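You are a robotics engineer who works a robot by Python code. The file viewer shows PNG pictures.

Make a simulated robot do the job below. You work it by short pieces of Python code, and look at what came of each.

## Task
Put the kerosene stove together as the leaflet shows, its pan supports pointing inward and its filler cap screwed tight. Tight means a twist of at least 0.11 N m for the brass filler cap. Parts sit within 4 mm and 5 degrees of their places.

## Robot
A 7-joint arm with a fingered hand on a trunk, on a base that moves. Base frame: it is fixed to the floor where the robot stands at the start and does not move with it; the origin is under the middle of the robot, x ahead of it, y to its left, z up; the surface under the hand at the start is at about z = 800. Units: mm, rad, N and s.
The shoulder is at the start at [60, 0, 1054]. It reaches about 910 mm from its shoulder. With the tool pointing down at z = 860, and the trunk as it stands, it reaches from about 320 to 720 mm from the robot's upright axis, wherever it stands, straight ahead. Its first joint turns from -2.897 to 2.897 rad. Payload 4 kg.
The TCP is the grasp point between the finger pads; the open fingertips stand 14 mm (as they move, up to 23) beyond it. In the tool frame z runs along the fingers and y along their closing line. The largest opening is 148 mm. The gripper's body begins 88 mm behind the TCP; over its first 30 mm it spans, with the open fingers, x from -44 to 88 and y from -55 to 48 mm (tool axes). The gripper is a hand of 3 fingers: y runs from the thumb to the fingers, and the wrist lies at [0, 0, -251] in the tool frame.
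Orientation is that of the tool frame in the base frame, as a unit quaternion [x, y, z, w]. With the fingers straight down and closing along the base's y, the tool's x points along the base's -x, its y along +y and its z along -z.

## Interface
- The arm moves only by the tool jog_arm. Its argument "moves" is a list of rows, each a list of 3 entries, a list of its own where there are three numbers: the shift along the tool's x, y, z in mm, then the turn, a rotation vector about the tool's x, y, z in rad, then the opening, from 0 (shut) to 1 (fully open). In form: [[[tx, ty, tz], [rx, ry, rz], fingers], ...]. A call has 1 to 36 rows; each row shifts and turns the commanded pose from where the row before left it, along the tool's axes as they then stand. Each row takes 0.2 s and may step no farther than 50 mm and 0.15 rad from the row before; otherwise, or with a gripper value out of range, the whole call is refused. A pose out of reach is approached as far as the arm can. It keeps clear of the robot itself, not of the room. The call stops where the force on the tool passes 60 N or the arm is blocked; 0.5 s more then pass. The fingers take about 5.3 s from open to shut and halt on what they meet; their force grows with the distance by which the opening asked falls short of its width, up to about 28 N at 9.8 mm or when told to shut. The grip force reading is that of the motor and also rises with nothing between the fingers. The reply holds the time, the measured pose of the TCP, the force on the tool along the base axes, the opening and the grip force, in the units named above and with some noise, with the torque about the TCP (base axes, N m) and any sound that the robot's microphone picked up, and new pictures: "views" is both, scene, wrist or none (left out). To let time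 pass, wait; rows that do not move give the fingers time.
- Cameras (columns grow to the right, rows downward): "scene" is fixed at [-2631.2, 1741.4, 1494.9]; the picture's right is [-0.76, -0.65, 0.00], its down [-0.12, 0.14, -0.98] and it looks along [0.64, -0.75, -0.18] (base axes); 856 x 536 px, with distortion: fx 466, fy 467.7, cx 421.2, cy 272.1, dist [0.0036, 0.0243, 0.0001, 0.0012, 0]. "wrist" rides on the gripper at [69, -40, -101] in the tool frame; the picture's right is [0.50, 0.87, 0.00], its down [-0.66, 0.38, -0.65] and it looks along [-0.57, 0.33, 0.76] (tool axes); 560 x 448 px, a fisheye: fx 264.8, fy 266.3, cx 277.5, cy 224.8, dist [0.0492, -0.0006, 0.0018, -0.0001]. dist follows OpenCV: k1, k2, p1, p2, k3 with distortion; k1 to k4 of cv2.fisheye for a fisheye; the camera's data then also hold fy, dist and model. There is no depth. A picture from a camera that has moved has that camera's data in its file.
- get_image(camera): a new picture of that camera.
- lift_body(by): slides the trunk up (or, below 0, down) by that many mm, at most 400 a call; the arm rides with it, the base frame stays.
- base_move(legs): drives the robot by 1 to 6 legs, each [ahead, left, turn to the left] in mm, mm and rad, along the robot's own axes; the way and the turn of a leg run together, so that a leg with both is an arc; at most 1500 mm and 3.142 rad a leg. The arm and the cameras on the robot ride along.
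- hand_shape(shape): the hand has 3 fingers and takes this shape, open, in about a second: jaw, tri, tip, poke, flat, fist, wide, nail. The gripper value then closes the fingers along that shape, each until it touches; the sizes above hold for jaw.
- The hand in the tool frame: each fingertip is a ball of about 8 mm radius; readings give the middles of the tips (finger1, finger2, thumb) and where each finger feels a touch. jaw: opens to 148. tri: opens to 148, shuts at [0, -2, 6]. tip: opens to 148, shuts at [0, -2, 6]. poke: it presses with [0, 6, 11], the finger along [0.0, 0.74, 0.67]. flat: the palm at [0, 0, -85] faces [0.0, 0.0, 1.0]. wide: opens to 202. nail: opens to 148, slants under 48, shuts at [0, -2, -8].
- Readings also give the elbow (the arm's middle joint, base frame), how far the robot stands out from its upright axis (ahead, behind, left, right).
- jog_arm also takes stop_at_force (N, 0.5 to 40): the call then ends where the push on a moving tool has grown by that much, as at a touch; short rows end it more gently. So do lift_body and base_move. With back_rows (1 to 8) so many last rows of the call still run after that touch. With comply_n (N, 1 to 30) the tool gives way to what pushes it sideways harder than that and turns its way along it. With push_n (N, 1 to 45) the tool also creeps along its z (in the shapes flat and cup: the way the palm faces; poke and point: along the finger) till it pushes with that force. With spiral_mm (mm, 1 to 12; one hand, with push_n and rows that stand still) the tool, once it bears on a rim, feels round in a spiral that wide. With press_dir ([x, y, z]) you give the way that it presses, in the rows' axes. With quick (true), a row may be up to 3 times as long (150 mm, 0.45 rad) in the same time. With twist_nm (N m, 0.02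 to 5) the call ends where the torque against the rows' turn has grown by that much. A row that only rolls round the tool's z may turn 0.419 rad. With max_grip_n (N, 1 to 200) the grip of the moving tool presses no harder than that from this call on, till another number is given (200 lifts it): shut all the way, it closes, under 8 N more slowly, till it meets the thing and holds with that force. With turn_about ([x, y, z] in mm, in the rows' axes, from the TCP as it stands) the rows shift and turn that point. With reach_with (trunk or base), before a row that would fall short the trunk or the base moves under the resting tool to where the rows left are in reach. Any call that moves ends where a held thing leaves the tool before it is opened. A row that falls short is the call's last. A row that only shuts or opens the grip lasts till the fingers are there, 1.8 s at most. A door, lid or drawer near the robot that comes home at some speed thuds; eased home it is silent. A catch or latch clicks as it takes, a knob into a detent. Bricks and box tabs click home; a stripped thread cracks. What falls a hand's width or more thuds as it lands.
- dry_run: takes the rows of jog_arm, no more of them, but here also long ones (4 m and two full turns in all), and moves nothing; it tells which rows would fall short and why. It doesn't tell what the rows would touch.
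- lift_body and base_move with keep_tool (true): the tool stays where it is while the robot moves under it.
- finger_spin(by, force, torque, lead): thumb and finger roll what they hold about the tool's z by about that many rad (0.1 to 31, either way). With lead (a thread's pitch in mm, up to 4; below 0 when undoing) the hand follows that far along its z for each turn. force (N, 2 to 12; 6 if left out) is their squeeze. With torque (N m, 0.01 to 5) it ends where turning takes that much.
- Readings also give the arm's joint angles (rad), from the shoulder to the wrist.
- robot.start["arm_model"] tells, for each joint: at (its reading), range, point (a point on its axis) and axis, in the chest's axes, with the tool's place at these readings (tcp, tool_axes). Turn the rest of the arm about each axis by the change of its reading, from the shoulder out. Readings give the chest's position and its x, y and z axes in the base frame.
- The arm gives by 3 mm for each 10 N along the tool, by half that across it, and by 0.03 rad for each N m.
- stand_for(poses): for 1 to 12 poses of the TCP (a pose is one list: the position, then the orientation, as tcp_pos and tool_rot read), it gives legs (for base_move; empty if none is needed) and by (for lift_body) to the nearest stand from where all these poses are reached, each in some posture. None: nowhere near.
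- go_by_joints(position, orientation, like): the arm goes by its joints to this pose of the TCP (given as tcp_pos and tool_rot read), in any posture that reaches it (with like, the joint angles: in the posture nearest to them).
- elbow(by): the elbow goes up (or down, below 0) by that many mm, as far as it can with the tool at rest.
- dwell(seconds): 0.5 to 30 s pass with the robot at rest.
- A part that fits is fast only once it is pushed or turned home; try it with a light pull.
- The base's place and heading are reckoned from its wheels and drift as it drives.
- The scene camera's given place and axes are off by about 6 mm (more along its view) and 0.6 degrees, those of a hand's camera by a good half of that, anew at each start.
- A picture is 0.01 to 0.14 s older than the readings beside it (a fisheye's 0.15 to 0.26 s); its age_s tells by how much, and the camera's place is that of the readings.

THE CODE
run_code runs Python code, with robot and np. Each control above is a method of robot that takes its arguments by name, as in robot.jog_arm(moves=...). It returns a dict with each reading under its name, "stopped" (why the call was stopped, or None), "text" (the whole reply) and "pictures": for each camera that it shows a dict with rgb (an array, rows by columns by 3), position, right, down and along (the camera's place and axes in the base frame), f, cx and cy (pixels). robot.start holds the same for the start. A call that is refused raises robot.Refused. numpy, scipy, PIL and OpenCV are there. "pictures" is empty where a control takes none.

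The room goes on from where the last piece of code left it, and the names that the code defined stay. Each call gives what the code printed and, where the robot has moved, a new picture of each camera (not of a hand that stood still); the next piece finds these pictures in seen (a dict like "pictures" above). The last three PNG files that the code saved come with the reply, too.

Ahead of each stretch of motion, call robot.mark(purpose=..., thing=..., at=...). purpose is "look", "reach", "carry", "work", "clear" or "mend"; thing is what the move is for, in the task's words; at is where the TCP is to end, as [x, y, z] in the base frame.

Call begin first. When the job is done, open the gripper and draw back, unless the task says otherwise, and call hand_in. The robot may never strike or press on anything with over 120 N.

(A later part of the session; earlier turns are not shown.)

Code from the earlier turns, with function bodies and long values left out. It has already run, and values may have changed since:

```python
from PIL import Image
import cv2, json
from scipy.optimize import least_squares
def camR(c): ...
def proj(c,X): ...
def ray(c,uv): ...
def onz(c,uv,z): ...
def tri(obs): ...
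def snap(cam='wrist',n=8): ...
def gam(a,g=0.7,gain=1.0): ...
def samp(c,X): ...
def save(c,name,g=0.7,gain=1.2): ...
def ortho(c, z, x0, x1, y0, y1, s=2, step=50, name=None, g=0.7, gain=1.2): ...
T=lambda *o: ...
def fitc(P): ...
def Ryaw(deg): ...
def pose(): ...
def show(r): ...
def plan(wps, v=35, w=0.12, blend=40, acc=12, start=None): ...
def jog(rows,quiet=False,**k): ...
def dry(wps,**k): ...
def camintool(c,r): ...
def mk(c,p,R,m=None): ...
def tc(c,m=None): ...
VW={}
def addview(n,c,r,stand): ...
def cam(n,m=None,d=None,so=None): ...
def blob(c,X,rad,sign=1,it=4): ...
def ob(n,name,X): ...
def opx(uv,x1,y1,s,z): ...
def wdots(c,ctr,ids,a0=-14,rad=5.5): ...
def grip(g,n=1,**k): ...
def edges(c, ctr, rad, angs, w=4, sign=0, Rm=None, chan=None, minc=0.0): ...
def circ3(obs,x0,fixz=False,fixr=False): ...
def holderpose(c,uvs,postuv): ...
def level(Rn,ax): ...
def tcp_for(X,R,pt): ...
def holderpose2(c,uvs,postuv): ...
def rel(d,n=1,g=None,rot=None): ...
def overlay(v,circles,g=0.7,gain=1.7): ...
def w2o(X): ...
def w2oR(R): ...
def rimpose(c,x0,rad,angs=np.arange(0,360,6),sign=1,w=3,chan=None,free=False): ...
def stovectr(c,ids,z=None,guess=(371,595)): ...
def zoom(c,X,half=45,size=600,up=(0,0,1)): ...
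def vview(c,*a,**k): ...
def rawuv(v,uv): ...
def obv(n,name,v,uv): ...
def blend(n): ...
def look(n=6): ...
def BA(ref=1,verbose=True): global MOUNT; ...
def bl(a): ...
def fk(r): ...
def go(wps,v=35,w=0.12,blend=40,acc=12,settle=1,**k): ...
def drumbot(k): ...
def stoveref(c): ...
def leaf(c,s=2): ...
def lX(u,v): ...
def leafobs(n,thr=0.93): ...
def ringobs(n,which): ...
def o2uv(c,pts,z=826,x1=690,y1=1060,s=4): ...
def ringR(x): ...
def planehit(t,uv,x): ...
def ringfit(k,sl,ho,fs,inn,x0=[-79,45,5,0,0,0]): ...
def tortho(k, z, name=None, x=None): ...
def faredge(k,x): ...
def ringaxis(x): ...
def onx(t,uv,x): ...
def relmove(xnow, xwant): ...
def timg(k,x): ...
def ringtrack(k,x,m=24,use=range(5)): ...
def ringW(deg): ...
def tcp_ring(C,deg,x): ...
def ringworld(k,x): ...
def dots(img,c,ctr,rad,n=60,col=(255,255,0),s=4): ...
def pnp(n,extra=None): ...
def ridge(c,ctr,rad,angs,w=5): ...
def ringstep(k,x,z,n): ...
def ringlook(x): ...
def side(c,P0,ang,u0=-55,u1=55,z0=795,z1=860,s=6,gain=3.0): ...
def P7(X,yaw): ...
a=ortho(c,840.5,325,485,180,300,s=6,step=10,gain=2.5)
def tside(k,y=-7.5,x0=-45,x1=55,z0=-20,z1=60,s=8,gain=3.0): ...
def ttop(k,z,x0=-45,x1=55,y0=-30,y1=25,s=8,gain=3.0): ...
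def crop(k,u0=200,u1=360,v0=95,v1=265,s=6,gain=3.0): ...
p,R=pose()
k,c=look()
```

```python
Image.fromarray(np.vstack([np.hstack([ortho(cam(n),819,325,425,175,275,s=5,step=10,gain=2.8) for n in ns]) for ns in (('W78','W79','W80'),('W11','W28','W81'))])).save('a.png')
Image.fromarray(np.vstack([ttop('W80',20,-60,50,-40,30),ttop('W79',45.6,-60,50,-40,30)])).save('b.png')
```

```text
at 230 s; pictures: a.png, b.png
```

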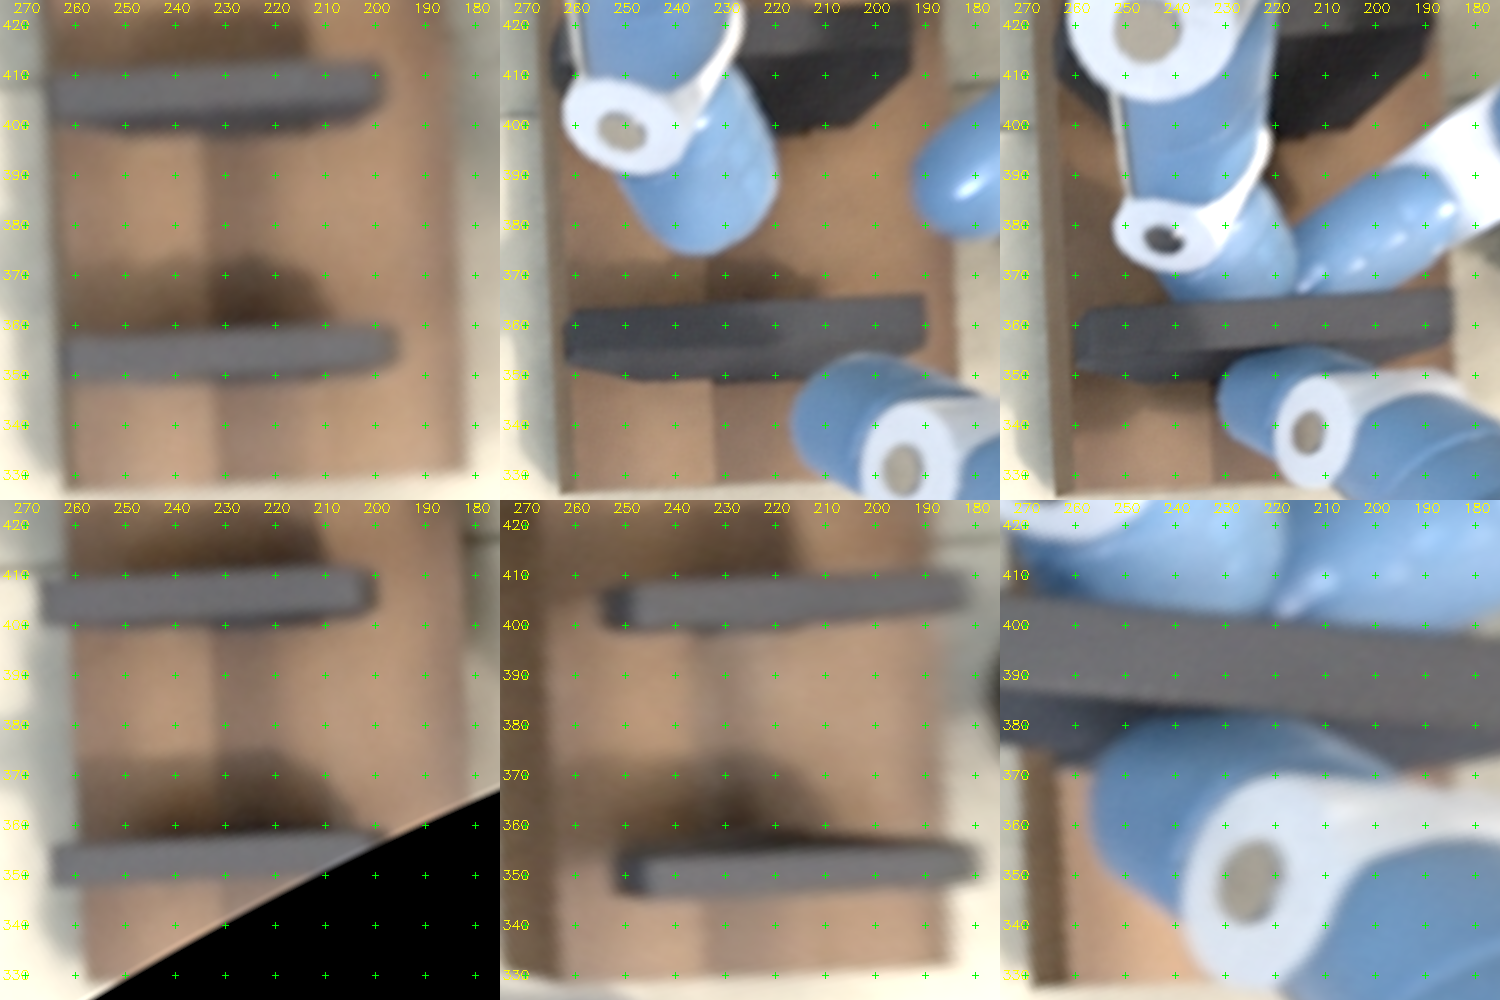

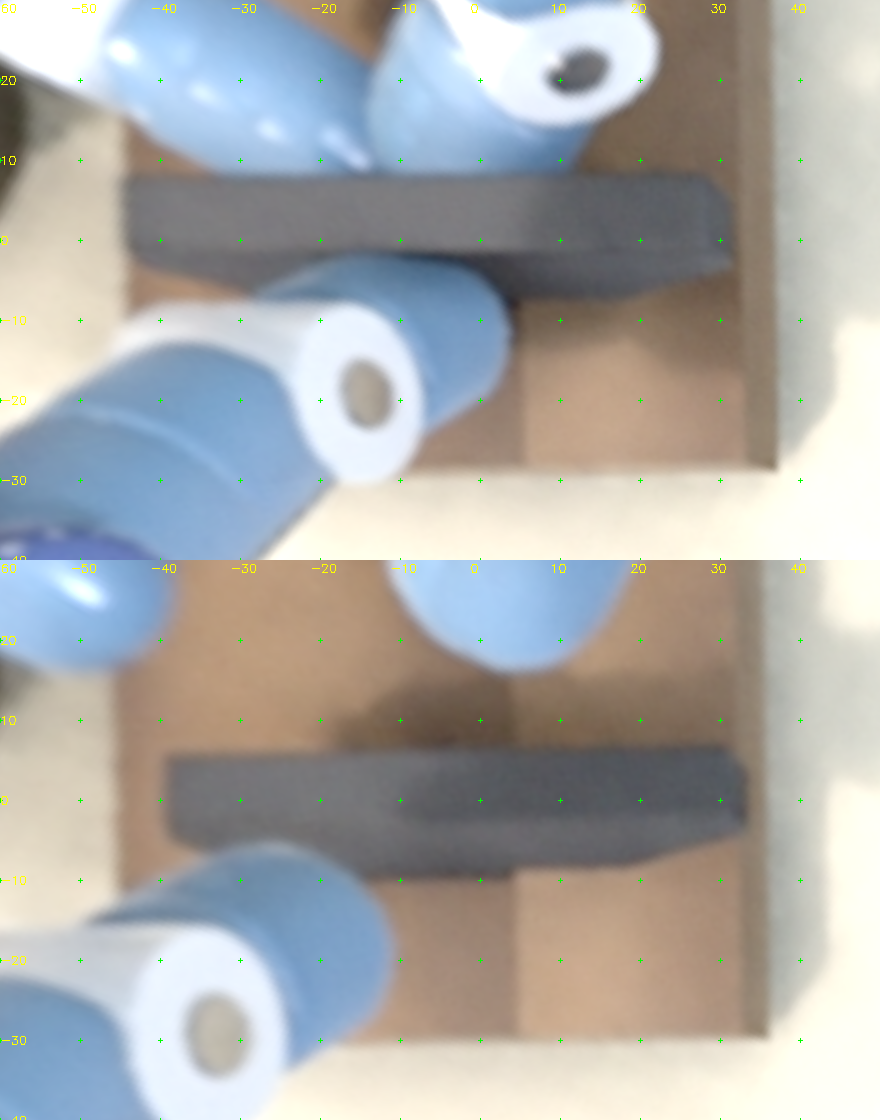

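```python
TAB=np.array([-8.5,-4.8,0])
def slotpos(a,C=(369.3,595.0)): return np.array([C[0]+87.2*np.cos(np.radians(a)),C[1]+87.2*np.sin(np.radians(a)),1001.3])
Rn=Ryaw(-116.5); P=w2o(slotpos(243.5)-Rn.apply(TAB)); print(P)
r=go([((348,420,1070),Ryaw(-108),None),((P[0],P[1]-15,1068),Rn,None),((P[0],P[1],1058),Rn,None)],v=30,blend=25,acc=8,settle=3)
k,c=look(); print(c['p']); 
ortho(c,1001.3,245,495,470,720,s=4,step=20,name='a.png',gain=2.0)
Image.fromarray(np.vstack([ttop(k,-3.0),ttop(k,c['p'][2]-1001.3)])).save('b.png')
```

```text
[ 338.16  522.76 1001.3 ]
t 232.8 pos [ 338.3  523.6 1057.9] yaw,ry,rx [-116.81   -0.17    0.38] F [-0.4, -0.4, -0.9] M [-0.02, -0.01, -0.03] gap 10.8 gf 13.9 STOP None
    {'mean force': [0.02, 0.14, -1.01], 'fingertips': [[5.7, 5.6, 3.7], [-5.1, 5.6, 2.6], [-0.3, -13.1, 5.1]], 'touch': [[2.5, 3.0, 5.7], [-4.2, 2.6, 3.9], [-0.5, -7.9, 5.0]], 'joint angles': [-0.546, 0.126, 0.215, 1.792, -0.026, 1.222, 1.234], "joints allow a turn about the tool's z of": [1.745, -4.189], 'robot x, y, heading': [-15.2, 260.5, -0.002]}
W82
[ 339.39  522.93 1057.87]
at 233 s; pictures: scene, wrist, a.png, b.png
```

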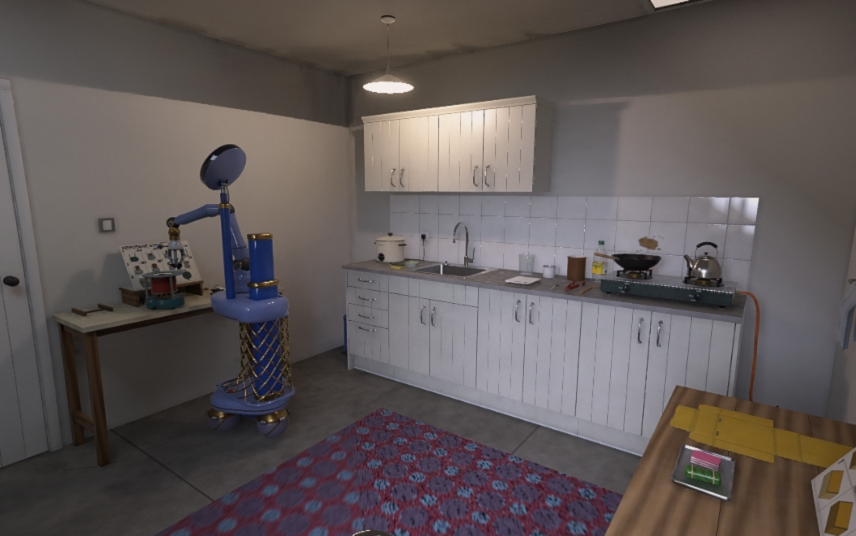

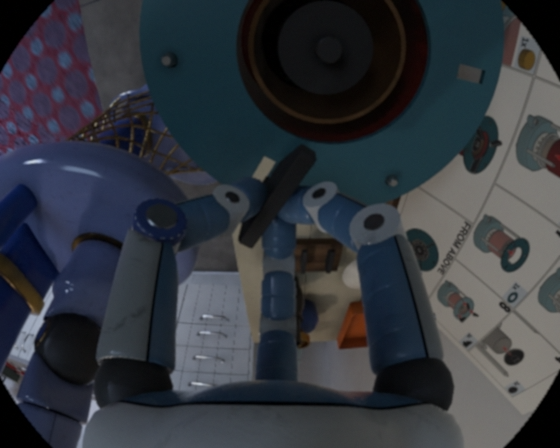

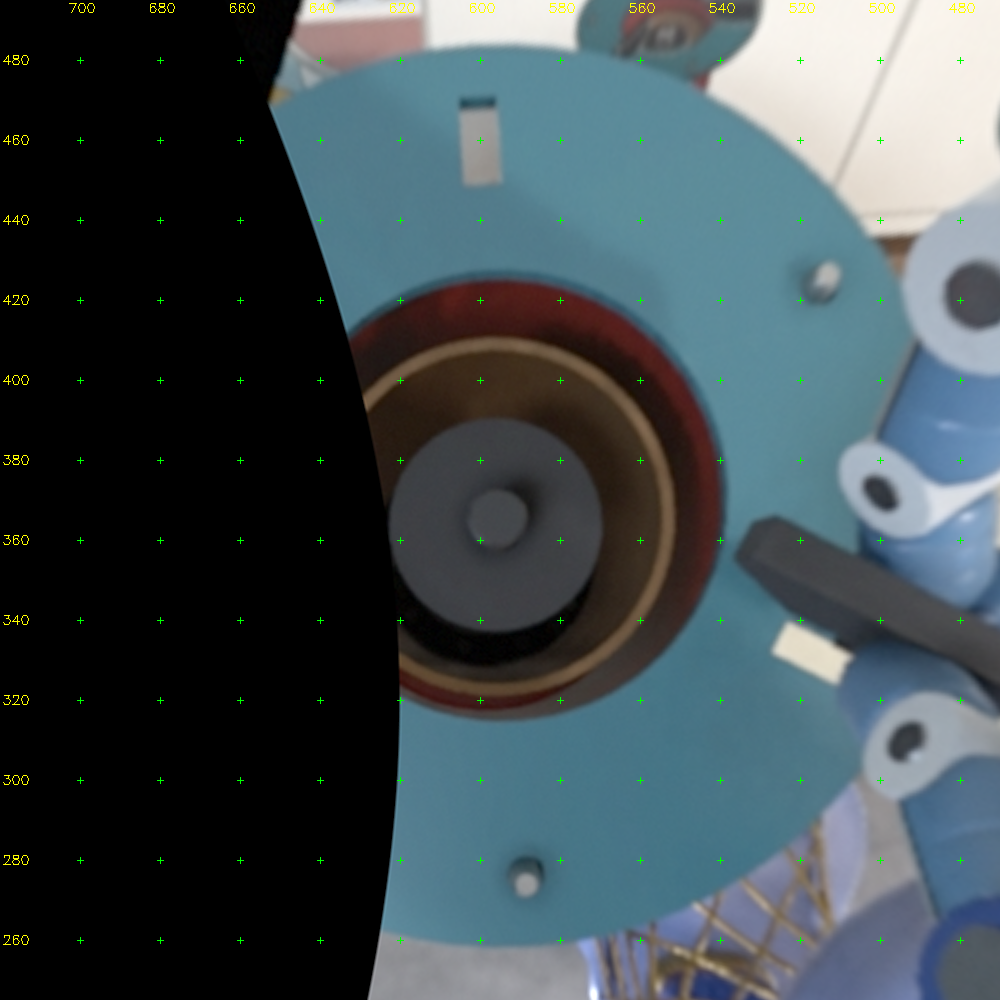

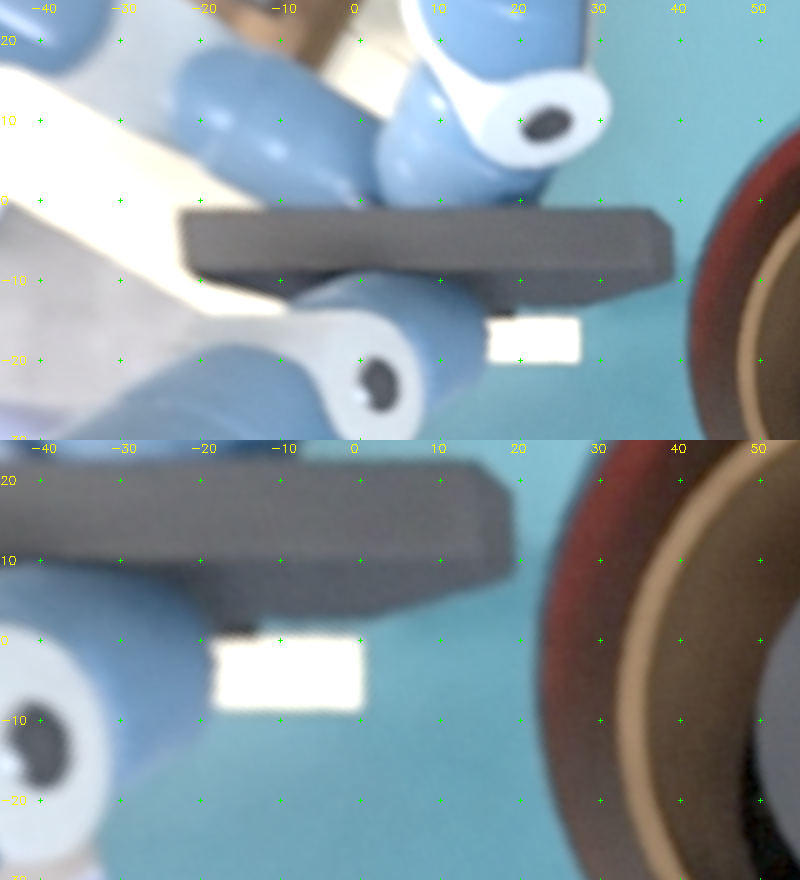

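```python
c=cam('W82'); zt=c['p'][2]-1001.3
S=c['p']+c['R'].apply([-10.8,-3.9,zt]); print(S)
def supstep(k,S,yaw,tab,roll,h):
    c=cam(k); Rn=level(Ryaw(yaw),[0,np.sin(np.radians(roll)),np.cos(np.radians(roll))]); pn=np.array([S[0],S[1],1001.3+h])-Rn.apply(tab)
    d,w=pn-c['p'],(Rn*c['R'].inv()).as_rotvec(); print('shift',d,'rot',np.degrees(w),'axis',Rn.apply([0,np.sin(np.radians(roll)),np.cos(np.radians(roll))])); return d,w
tab1=np.array([-8.5,-2.8,32])
d,w=supstep('W82',S,-116.5,tab1,3.4,7)
r=jog(rel(d,4,rot=w)+rel([0,0,0],3))
def ringc(k,a0,C=(370.5,594.8)):
    c=cam(k); A=a0+np.r_[-84:-22:4,76:112:4]
    Eo=edges(c,[*C,1001.3],112.5,A,w=6,sign=0); Ei=edges(c,[*C,1001.3],55.8,a0+np.r_[-80:-18:5],w=5,sign=1,chan=[-1,.5,.5])
    Po=np.array([onz(c,e,1001.3)[:2] for e in Eo]); Pi=np.array([onz(c,e,1001.3)[:2] for e in Ei])
    s=least_squares(lambda x:np.r_[np.linalg.norm(Po-x[:2],axis=1)-x[2],np.linalg.norm(Pi-x[:2],axis=1)-x[3]],[*C,112.5,55.8],loss='soft_l1',f_scale=0.3); print(k,'ring',s.x,np.median(np.abs(s.fun)).round(2),len(Po),len(Pi)); return s.x
k,c=look(); C0=ringc('W82',243.5); C1=ringc(k,243.5)
print('tab-slot',c['p']+c['R'].apply(tab1)-(S+np.r_[C1[:2]-C0[:2],0]))
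Image.fromarray(np.vstack([ttop(k,-3.0),ttop(k,c['p'][2]-1001.3)])).save('b.png')
```

```text
[ 331.23  515.37 1001.23]
shift [ -0.17  -2.05 -17.79] rot [1.2  3.23 0.29] axis [ 0. -0. -1.]
t 234.3 pos [ 337.9  519.8 1040.1] yaw,ry,rx [-116.63    3.14    1.16] F [-0.4, -0.2, -1.0] M [0.0, 0.04, 0.01] gap 10.8 gf 14.3 STOP None
    {'mean force': [0.3, 0.25, -1.22], 'fingertips': [[5.7, 5.6, 3.7], [-5.1, 5.6, 2.6], [-0.3, -13.1, 5.1]], 'touch': [[3.1, 2.7, 4.8], [-3.7, 3.8, 3.7], [0.0, -7.7, 5.7]], 'joint angles': [-0.52, 0.157, 0.206, 1.812, 0.021, 1.206, 1.176], "joints allow a turn about the tool's z of": [1.92, -4.189], 'robot x, y, heading': [-15.2, 260.5, -0.002]}
W83
W82 ring [371.21 594.53 112.92  56.36] 0.1 24 13
W83 ring [370.66 593.81 112.81  56.25] 0.07 23 13
tab-slot [ 0.14 -1.13  6.53]
at 234 s; pictures: scene, wrist, b.png
```

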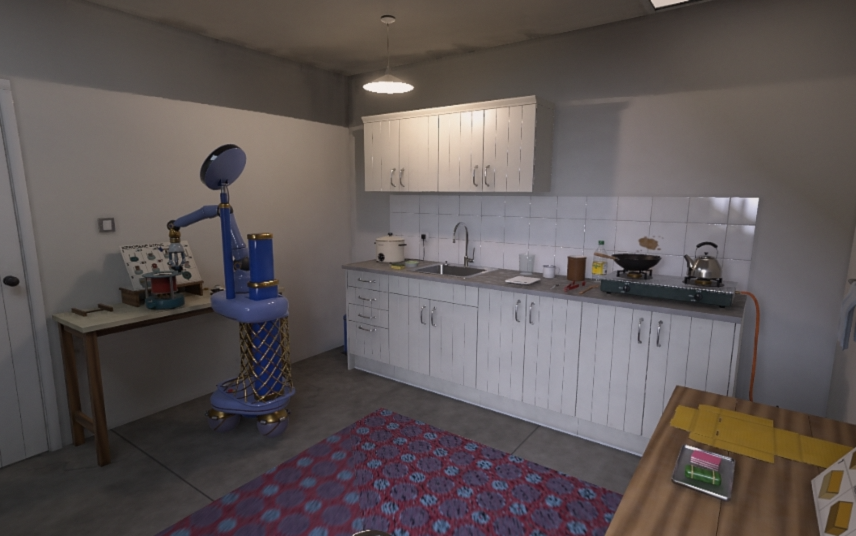

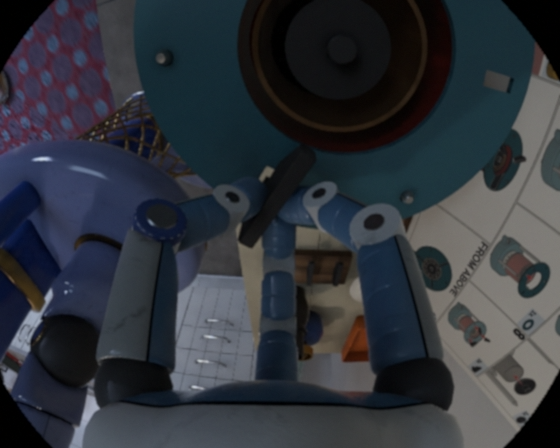

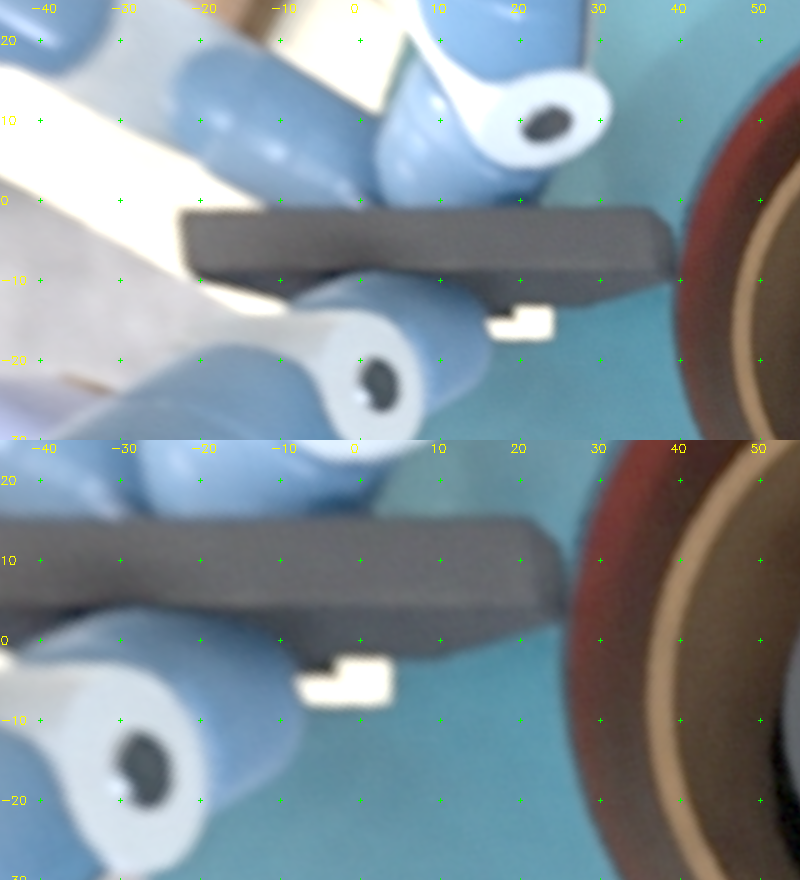

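```python
r=jog(rel([-0.3,1.0,-4],2)+rel([0,0,-18],8)+rel([0,0,0],1),stop_at_force=4)
k,c=look(); print(c['p']); ringc(k,243.5)
Image.fromarray(np.vstack([ttop(k,-3.0),ttop(k,c['p'][2]-1001.3)])).save('b.png')
```

```text
t 235.6 pos [ 337.5  521.2 1036.1] yaw,ry,rx [-116.63    3.14    1.16] F [1.1, -0.2, 0.0] M [-0.02, 0.01, -0.02] gap 11.1 gf 14.1 STOP stopped in row 4: the force on the tool changed by as much as was asked; the commanded pose now lies on the row's line, as far along as the tool got
    {'fingertips': [[5.7, 5.6, 3.7], [-5.1, 5.6, 2.6], [-0.3, -13.1, 5.1]], 'touch': [[3.6, 2.9, 4.5], None, [-0.8, -7.5, 4.5]], 'joint angles': [-0.522, 0.162, 0.208, 1.815, 0.021, 1.196, 1.18], "joints allow a turn about the tool's z of": [1.92, -4.189], 'robot x, y, heading': [-15.2, 260.5, -0.002], 'stopped in row 4': "the force on the tool changed by as much as was asked; the commanded pose now lies on the row's line, as far along as the tool got"}
W84
[ 338.57  520.66 1036.27]
W84 ring [369.82 593.56 112.65  55.93] 0.16 23 13
at 236 s; pictures: scene, wrist, b.png
```

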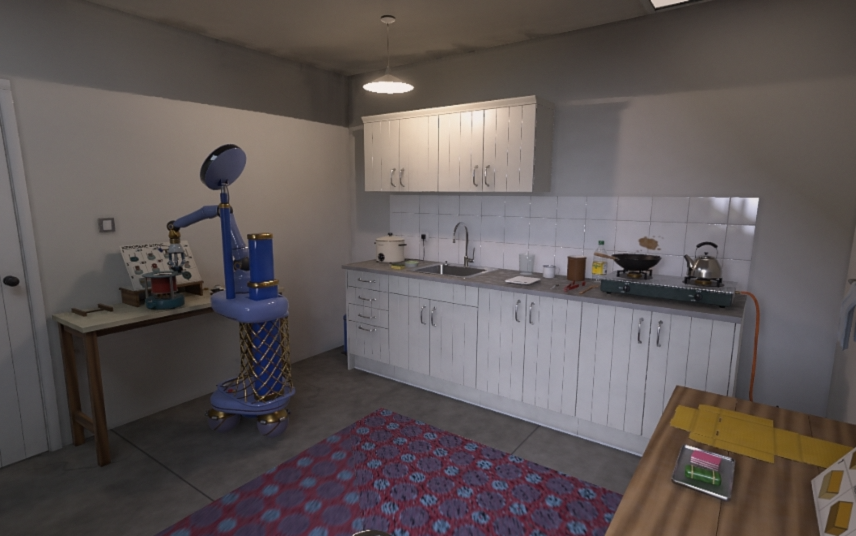

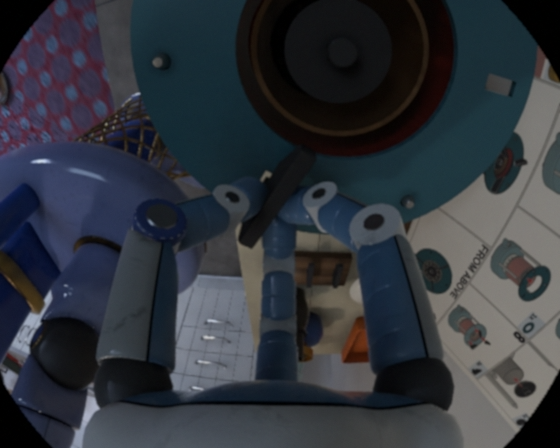

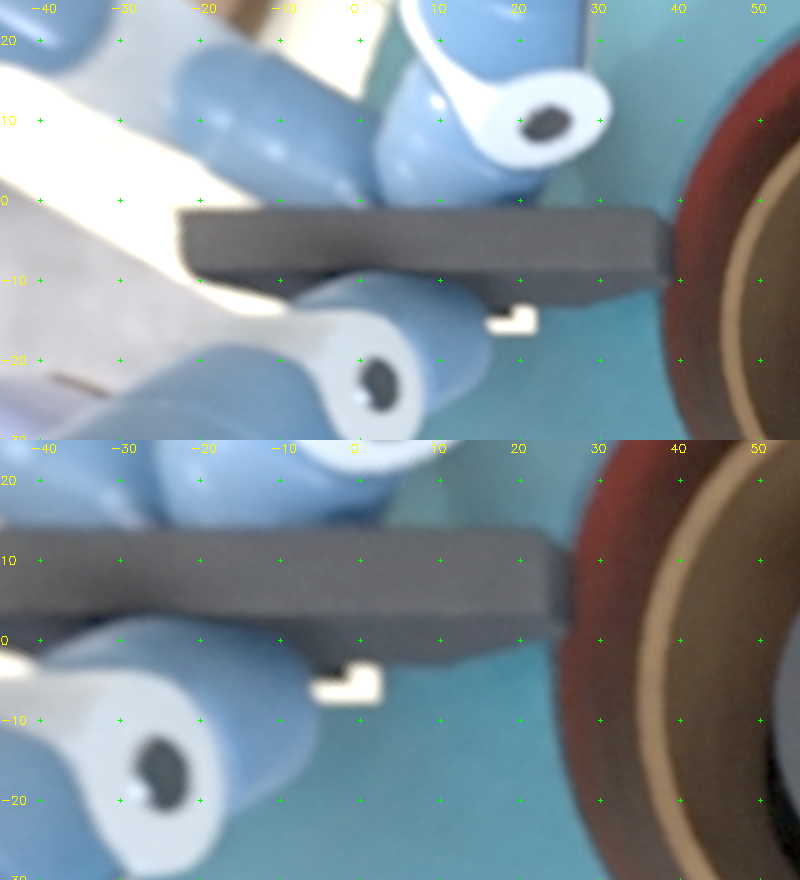

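```python
p,R=pose(); d=Ryaw(-116.5).apply([1.0,-1.6,0])
r=jog(rel(d,2)+rel([0,0,-18],8)+rel([0,0,0],1),stop_at_force=5)
k,c=look(); print(c['p']); ringc(k,243.5)
Image.fromarray(np.vstack([ttop(k,-3.0),ttop(k,c['p'][2]-1001.3)])).save('b.png')
```

```text
t 238.2 pos [ 337.   523.5 1024.2] yaw,ry,rx [-116.63    3.14    1.16] F [0.8, 0.2, -0.3] M [0.0, 0.01, -0.01] gap 11.1 gf 14.4 STOP stopped in row 10: the force on the tool changed by as much as was asked; the commanded pose now lies on the row's line, as far along as the tool got
    {'fingertips': [[5.7, 5.6, 3.7], [-5.1, 5.6, 2.6], [-0.3, -13.1, 5.1]], 'touch': [[2.2, 3.5, 3.4], None, [-0.5, -7.4, 5.2]], 'joint angles': [-0.525, 0.171, 0.208, 1.84, 0.019, 1.162, 1.183], "joints allow a turn about the tool's z of": [1.92, -5.236], 'robot x, y, heading': [-15.2, 260.5, -0.002], 'stopped in row 10': "the force on the tool changed by as much as was asked; the commanded pose now lies on the row's line, as far along as the tool got"}
W85
[ 337.37  522.81 1024.67]
W85 ring [369.93 595.04 112.29  55.84] 0.14 23 13
at 238 s; pictures: scene, wrist, b.png
```

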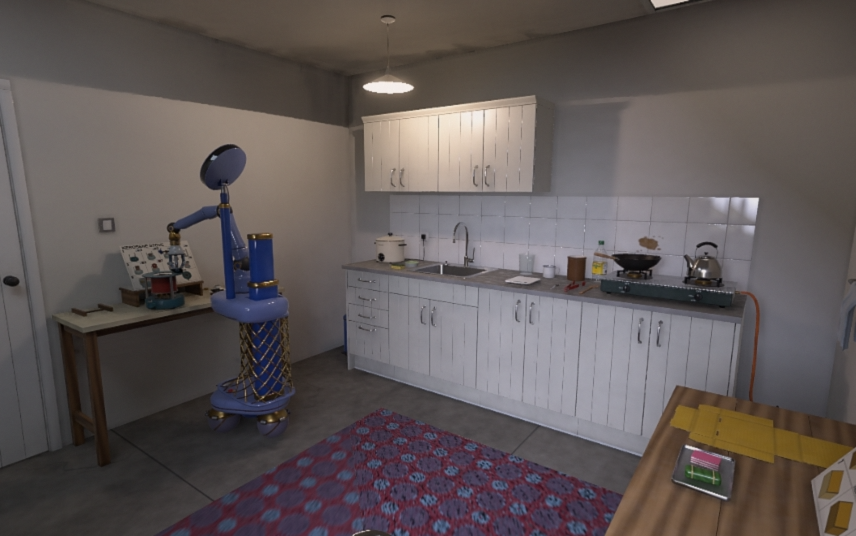

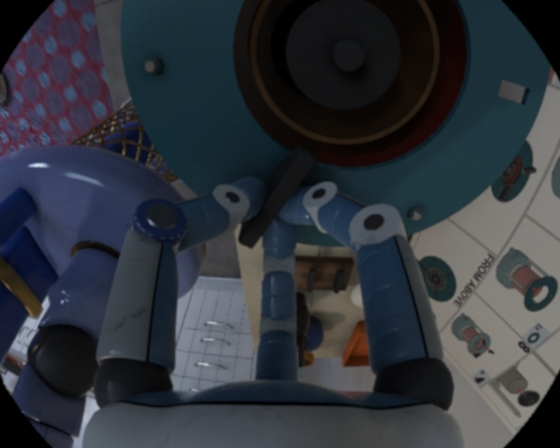

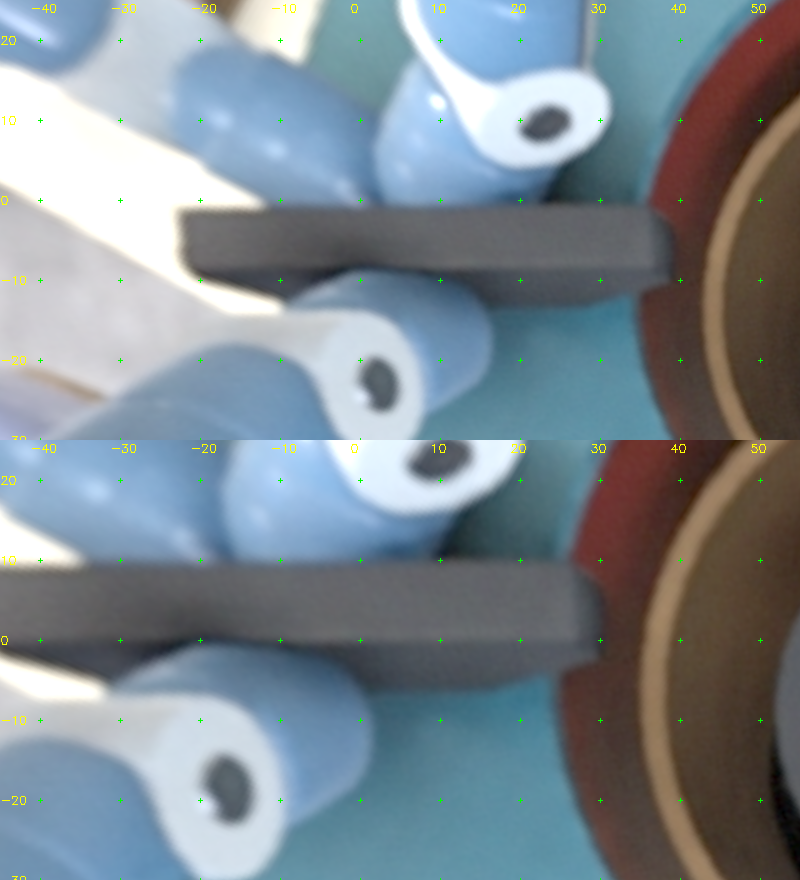

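```python
robot.mark(purpose='work',thing='pan support',at=[337,523,1022])
r=jog(rel([0,0,-2.6],2)+rel([0,0,0],3))
k,c=look(); print(c['p']); ringc(k,243.5)
Image.fromarray(np.vstack([ttop(k,-3.0),ttop(k,c['p'][2]-1001.3)])).save('b.png')
```

```text
t 239.2 pos [ 337.1  523.6 1023.7] yaw,ry,rx [-116.69    3.04    1.22] F [-0.1, 0.1, 6.2] M [0.01, 0.04, 0.01] gap 11.1 gf 14.3 STOP None
    {'mean force': [0.12, -0.32, 5.57], 'fingertips': [[5.7, 5.6, 3.7], [-5.1, 5.6, 2.6], [-0.3, -13.1, 5.1]], 'touch': [[3.3, 2.8, 4.2], None, [-0.5, -7.8, 5.2]], 'joint angles': [-0.524, 0.173, 0.208, 1.84, 0.019, 1.161, 1.183], "joints allow a turn about the tool's z of": [1.92, -5.236], 'robot x, y, heading': [-15.2, 260.5, -0.002]}
W86
[ 337.45  522.91 1024.19]
W86 ring [370.14 595.19 112.34  55.94] 0.14 23 13
at 239 s; pictures: scene, wrist, b.png
```

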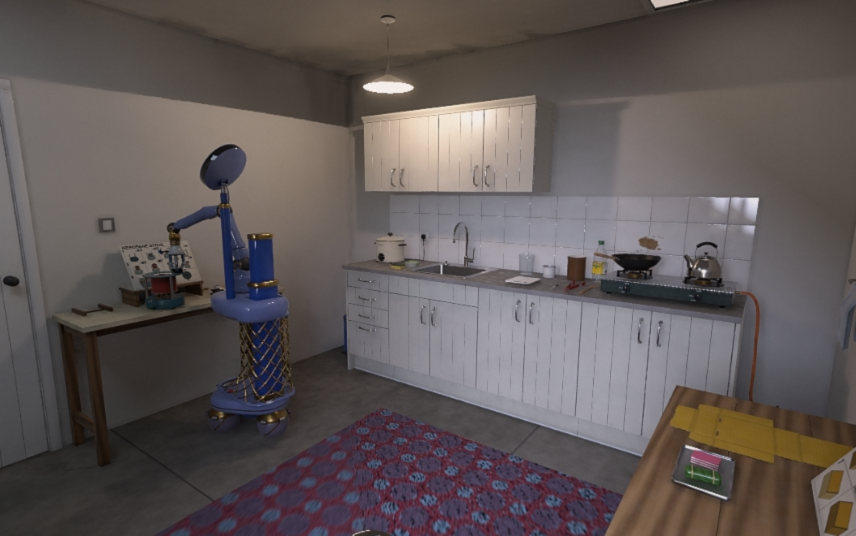

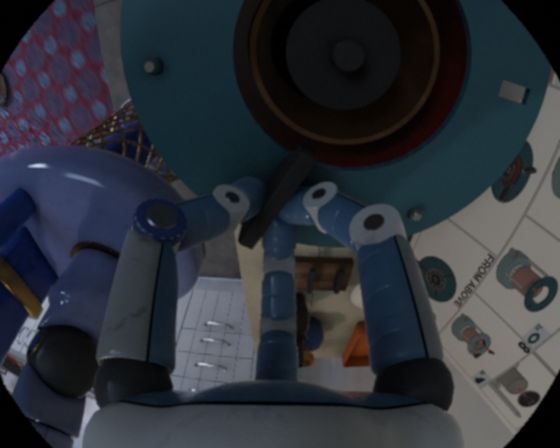

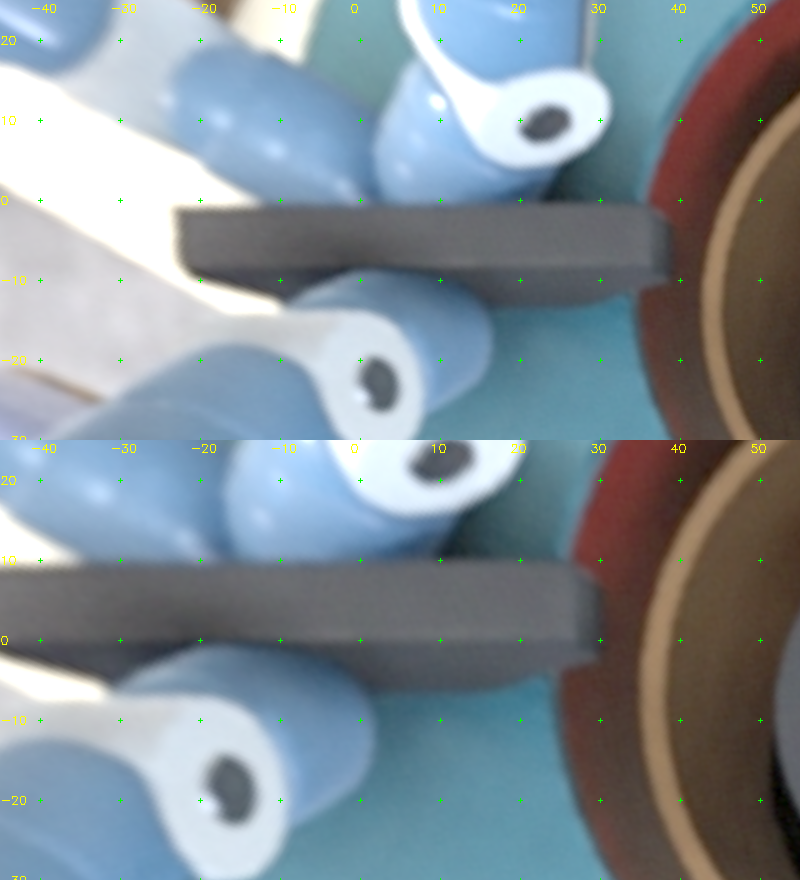

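```python
robot.mark(purpose='clear',thing='pan support',at=[338,515,1065])
r=jog(rel([0,0,1.5],1,g=0.18)+rel([0,0,0],1,g=0.18))
k,c=look(); Image.fromarray(crop(k,170,390,95,275,s=5,gain=2.5)).save('c.png')
p,R=pose()
robot.mark(purpose='reach',thing='pan support',at=[405,231,839])
r=go([(p+[0,0,38],None,0.2),((365,420,1060),Ryaw(-105),None),((403,250,930),Ryaw(-86.8),None),((405,232,866),None,None)],v=35,blend=18,acc=10,settle=3)
k,c=look(); print(c['p'])
Image.fromarray(np.hstack([ortho(c,842.3,325,485,180,300,s=6,step=10,gain=2.5),ortho(c,815,325,485,170,290,s=6,step=10,gain=2.5)])).save('a.png')
Image.fromarray(np.vstack([ttop(k,c['p'][2]-842.3),ttop(k,c['p'][2]-815)])).save('b.png')
```

```text
t 240.1 pos [ 336.8  522.9 1022.4] yaw,ry,rx [-116.69    3.2     1.26] F [0.8, -0.1, -0.8] M [0.02, 0.01, 0.01] gap 17.0 gf 0.2 STOP None
    {'fingertips': [[8.3, 8.1, 4.6], [-9.5, 8.1, 3.4], [-0.6, -16.5, 5.6]], 'joint angles': [-0.525, 0.173, 0.208, 1.841, 0.019, 1.159, 1.183], "joints allow a turn about the tool's z of": [1.92, -5.236], 'robot x, y, heading': [-15.2, 260.5, -0.002]}
W87
t 244.0 pos [405.7 231.5 867.1] yaw,ry,rx [-86.84  -0.16   0.  ] F [-0.4, 1.3, 0.2] M [-0.03, -0.02, 0.02] gap 30.3 gf 0.1 STOP None
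    {'mean force': [0.03, 0.12, -0.11], 'fingertips': [[19.4, 13.0, 5.8], [-19.8, 11.0, 6.1], [0.2, -21.6, 6.4]], 'joint angles': [-0.023, 0.328, -0.099, 2.201, 0.058, 0.613, -0.18], "joints allow a turn about the tool's z of": [4.189, -3.84], 'robot x, y, heading': [-15.2, 260.5, -0.002]}
W88
[406.32 231.45 867.  ]
at 244 s; pictures: scene, wrist, c.png, a.png, b.png
```

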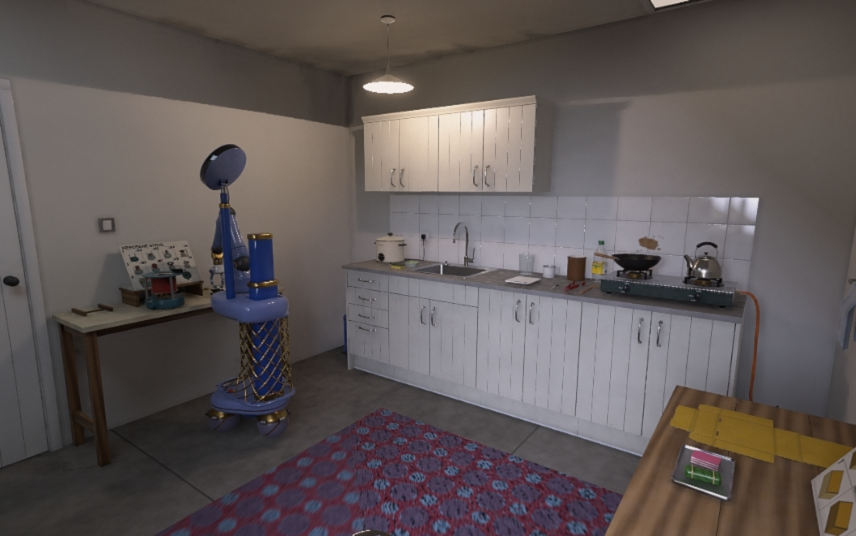

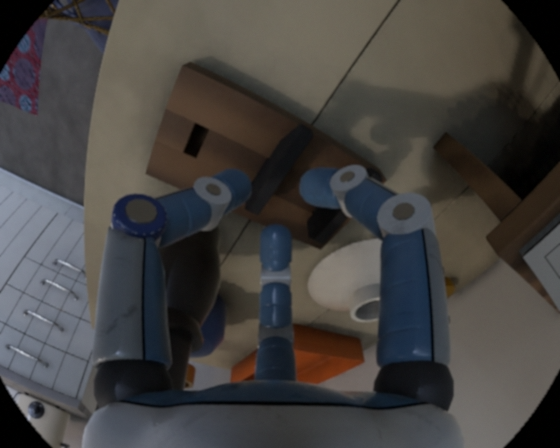

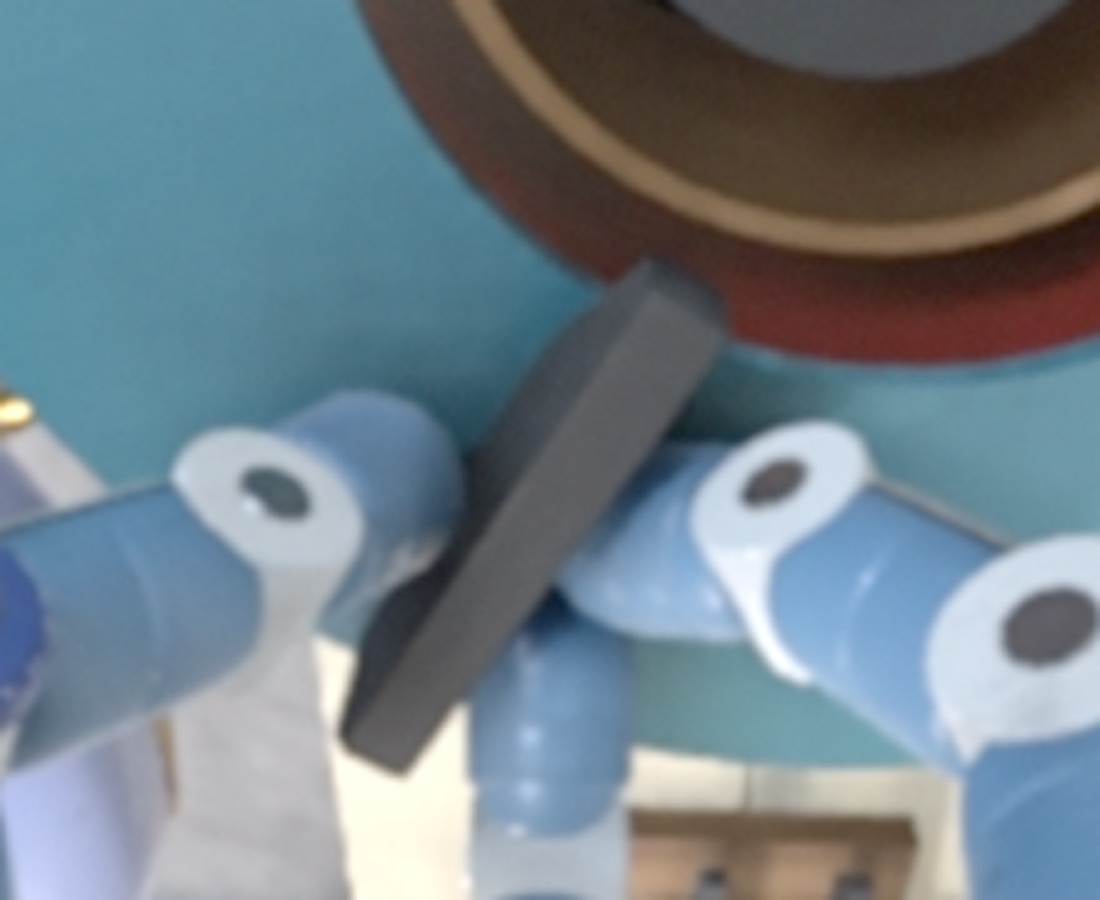

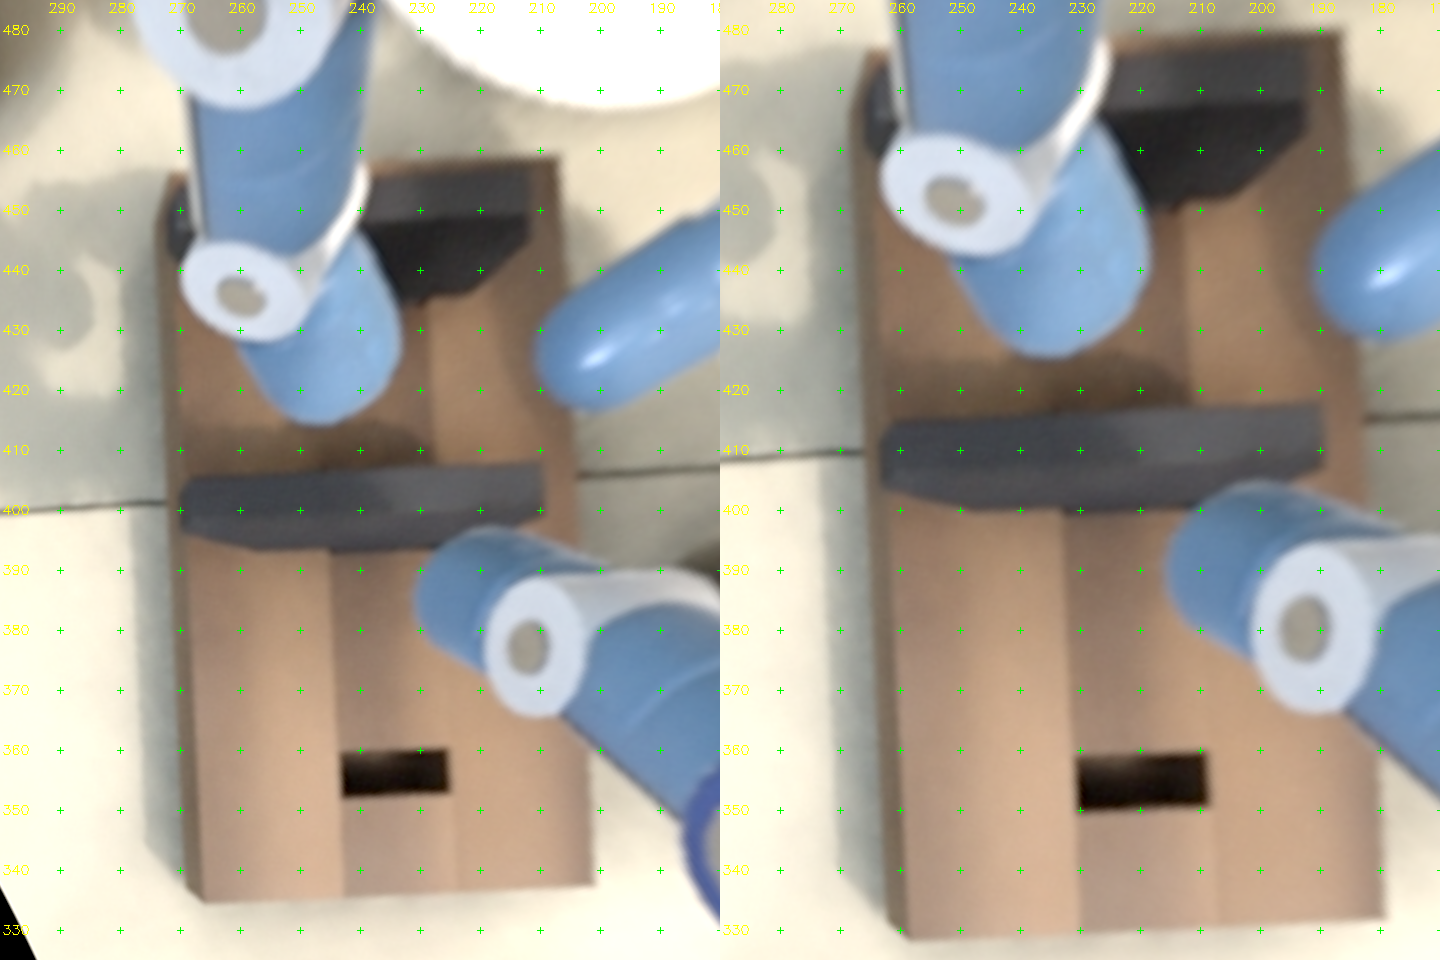

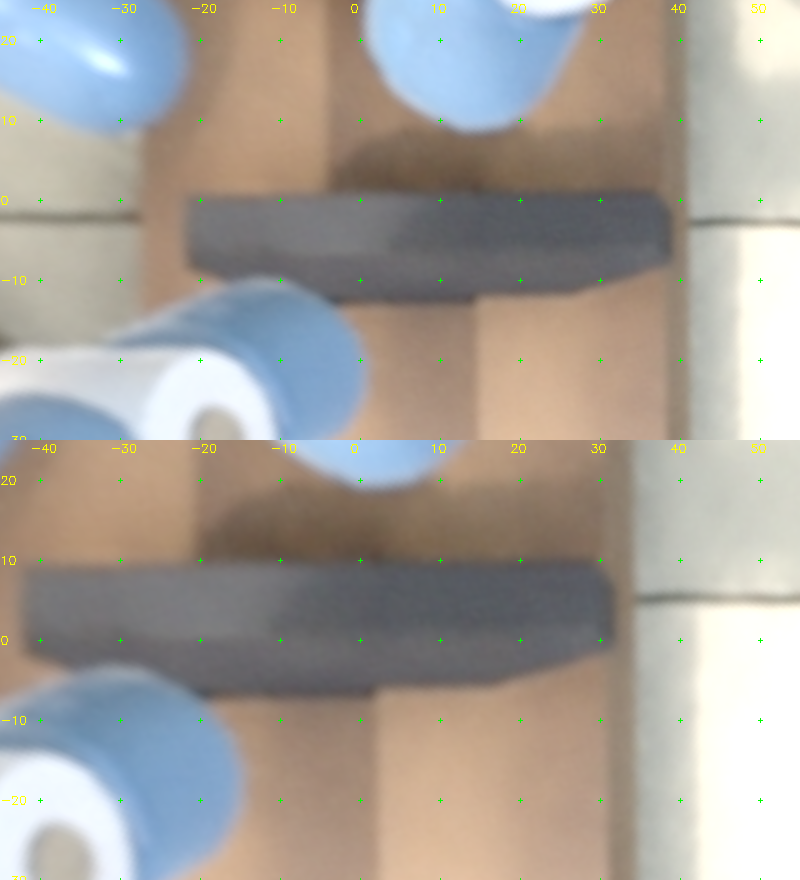

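```python
p,R=pose()
r=go([(p+[1.3,-0.3,-27.8],None,None)],v=12,acc=6,settle=0,quiet=True)
r=grip(0.0,3,max_grip_n=14)
k,c=look(); print(c['p'])
Image.fromarray(np.vstack([ttop(k,-3.0),ttop(k,c['p'][2]-815)])).save('b.png')
Rn=Ryaw(3.5); P=w2o(slotpos(3.5,(370,594.8))-Rn.apply([-8.5,-3,0])); print(P)
dry([(p+[0,0,10],None,None),((405,400,1075),Ryaw(-50),None),((P[0]-8,P[1]-30,1075),Rn,None),((P[0],P[1],1058),Rn,None)])
```

```text
t 247.4 pos [407.1 231.8 838.2] yaw,ry,rx [-86.84  -0.16   0.  ] F [0.1, 0.2, -0.2] M [0.0, -0.02, 0.0] gap 9.8 gf 14.5 STOP None
    {'mean force': [0.06, -0.16, 0.21], 'fingertips': [[4.0, 4.9, 4.6], [-7.7, 5.3, 3.2], [-0.2, -13.3, 5.6]], 'touch': [[1.8, 1.8, 5.5], None, [-0.4, -9.2, 4.1]], 'joint angles': [-0.012, 0.4, -0.091, 2.21, 0.072, 0.531, -0.194], "joints allow a turn about the tool's z of": [4.189, -3.84], 'robot x, y, heading': [-15.2, 260.5, -0.002]}
W89
[406.5  231.33 838.51]
[ 448.08  602.88 1001.3 ]
every row is in reach
fingertips at the last pose, as now bent (base frame): [[443.0, 607.0, 1054.0], [454.0, 608.0, 1056.0], [448.0, 589.0, 1053.0]]
at 247 s; pictures: scene, wrist, b.png
```

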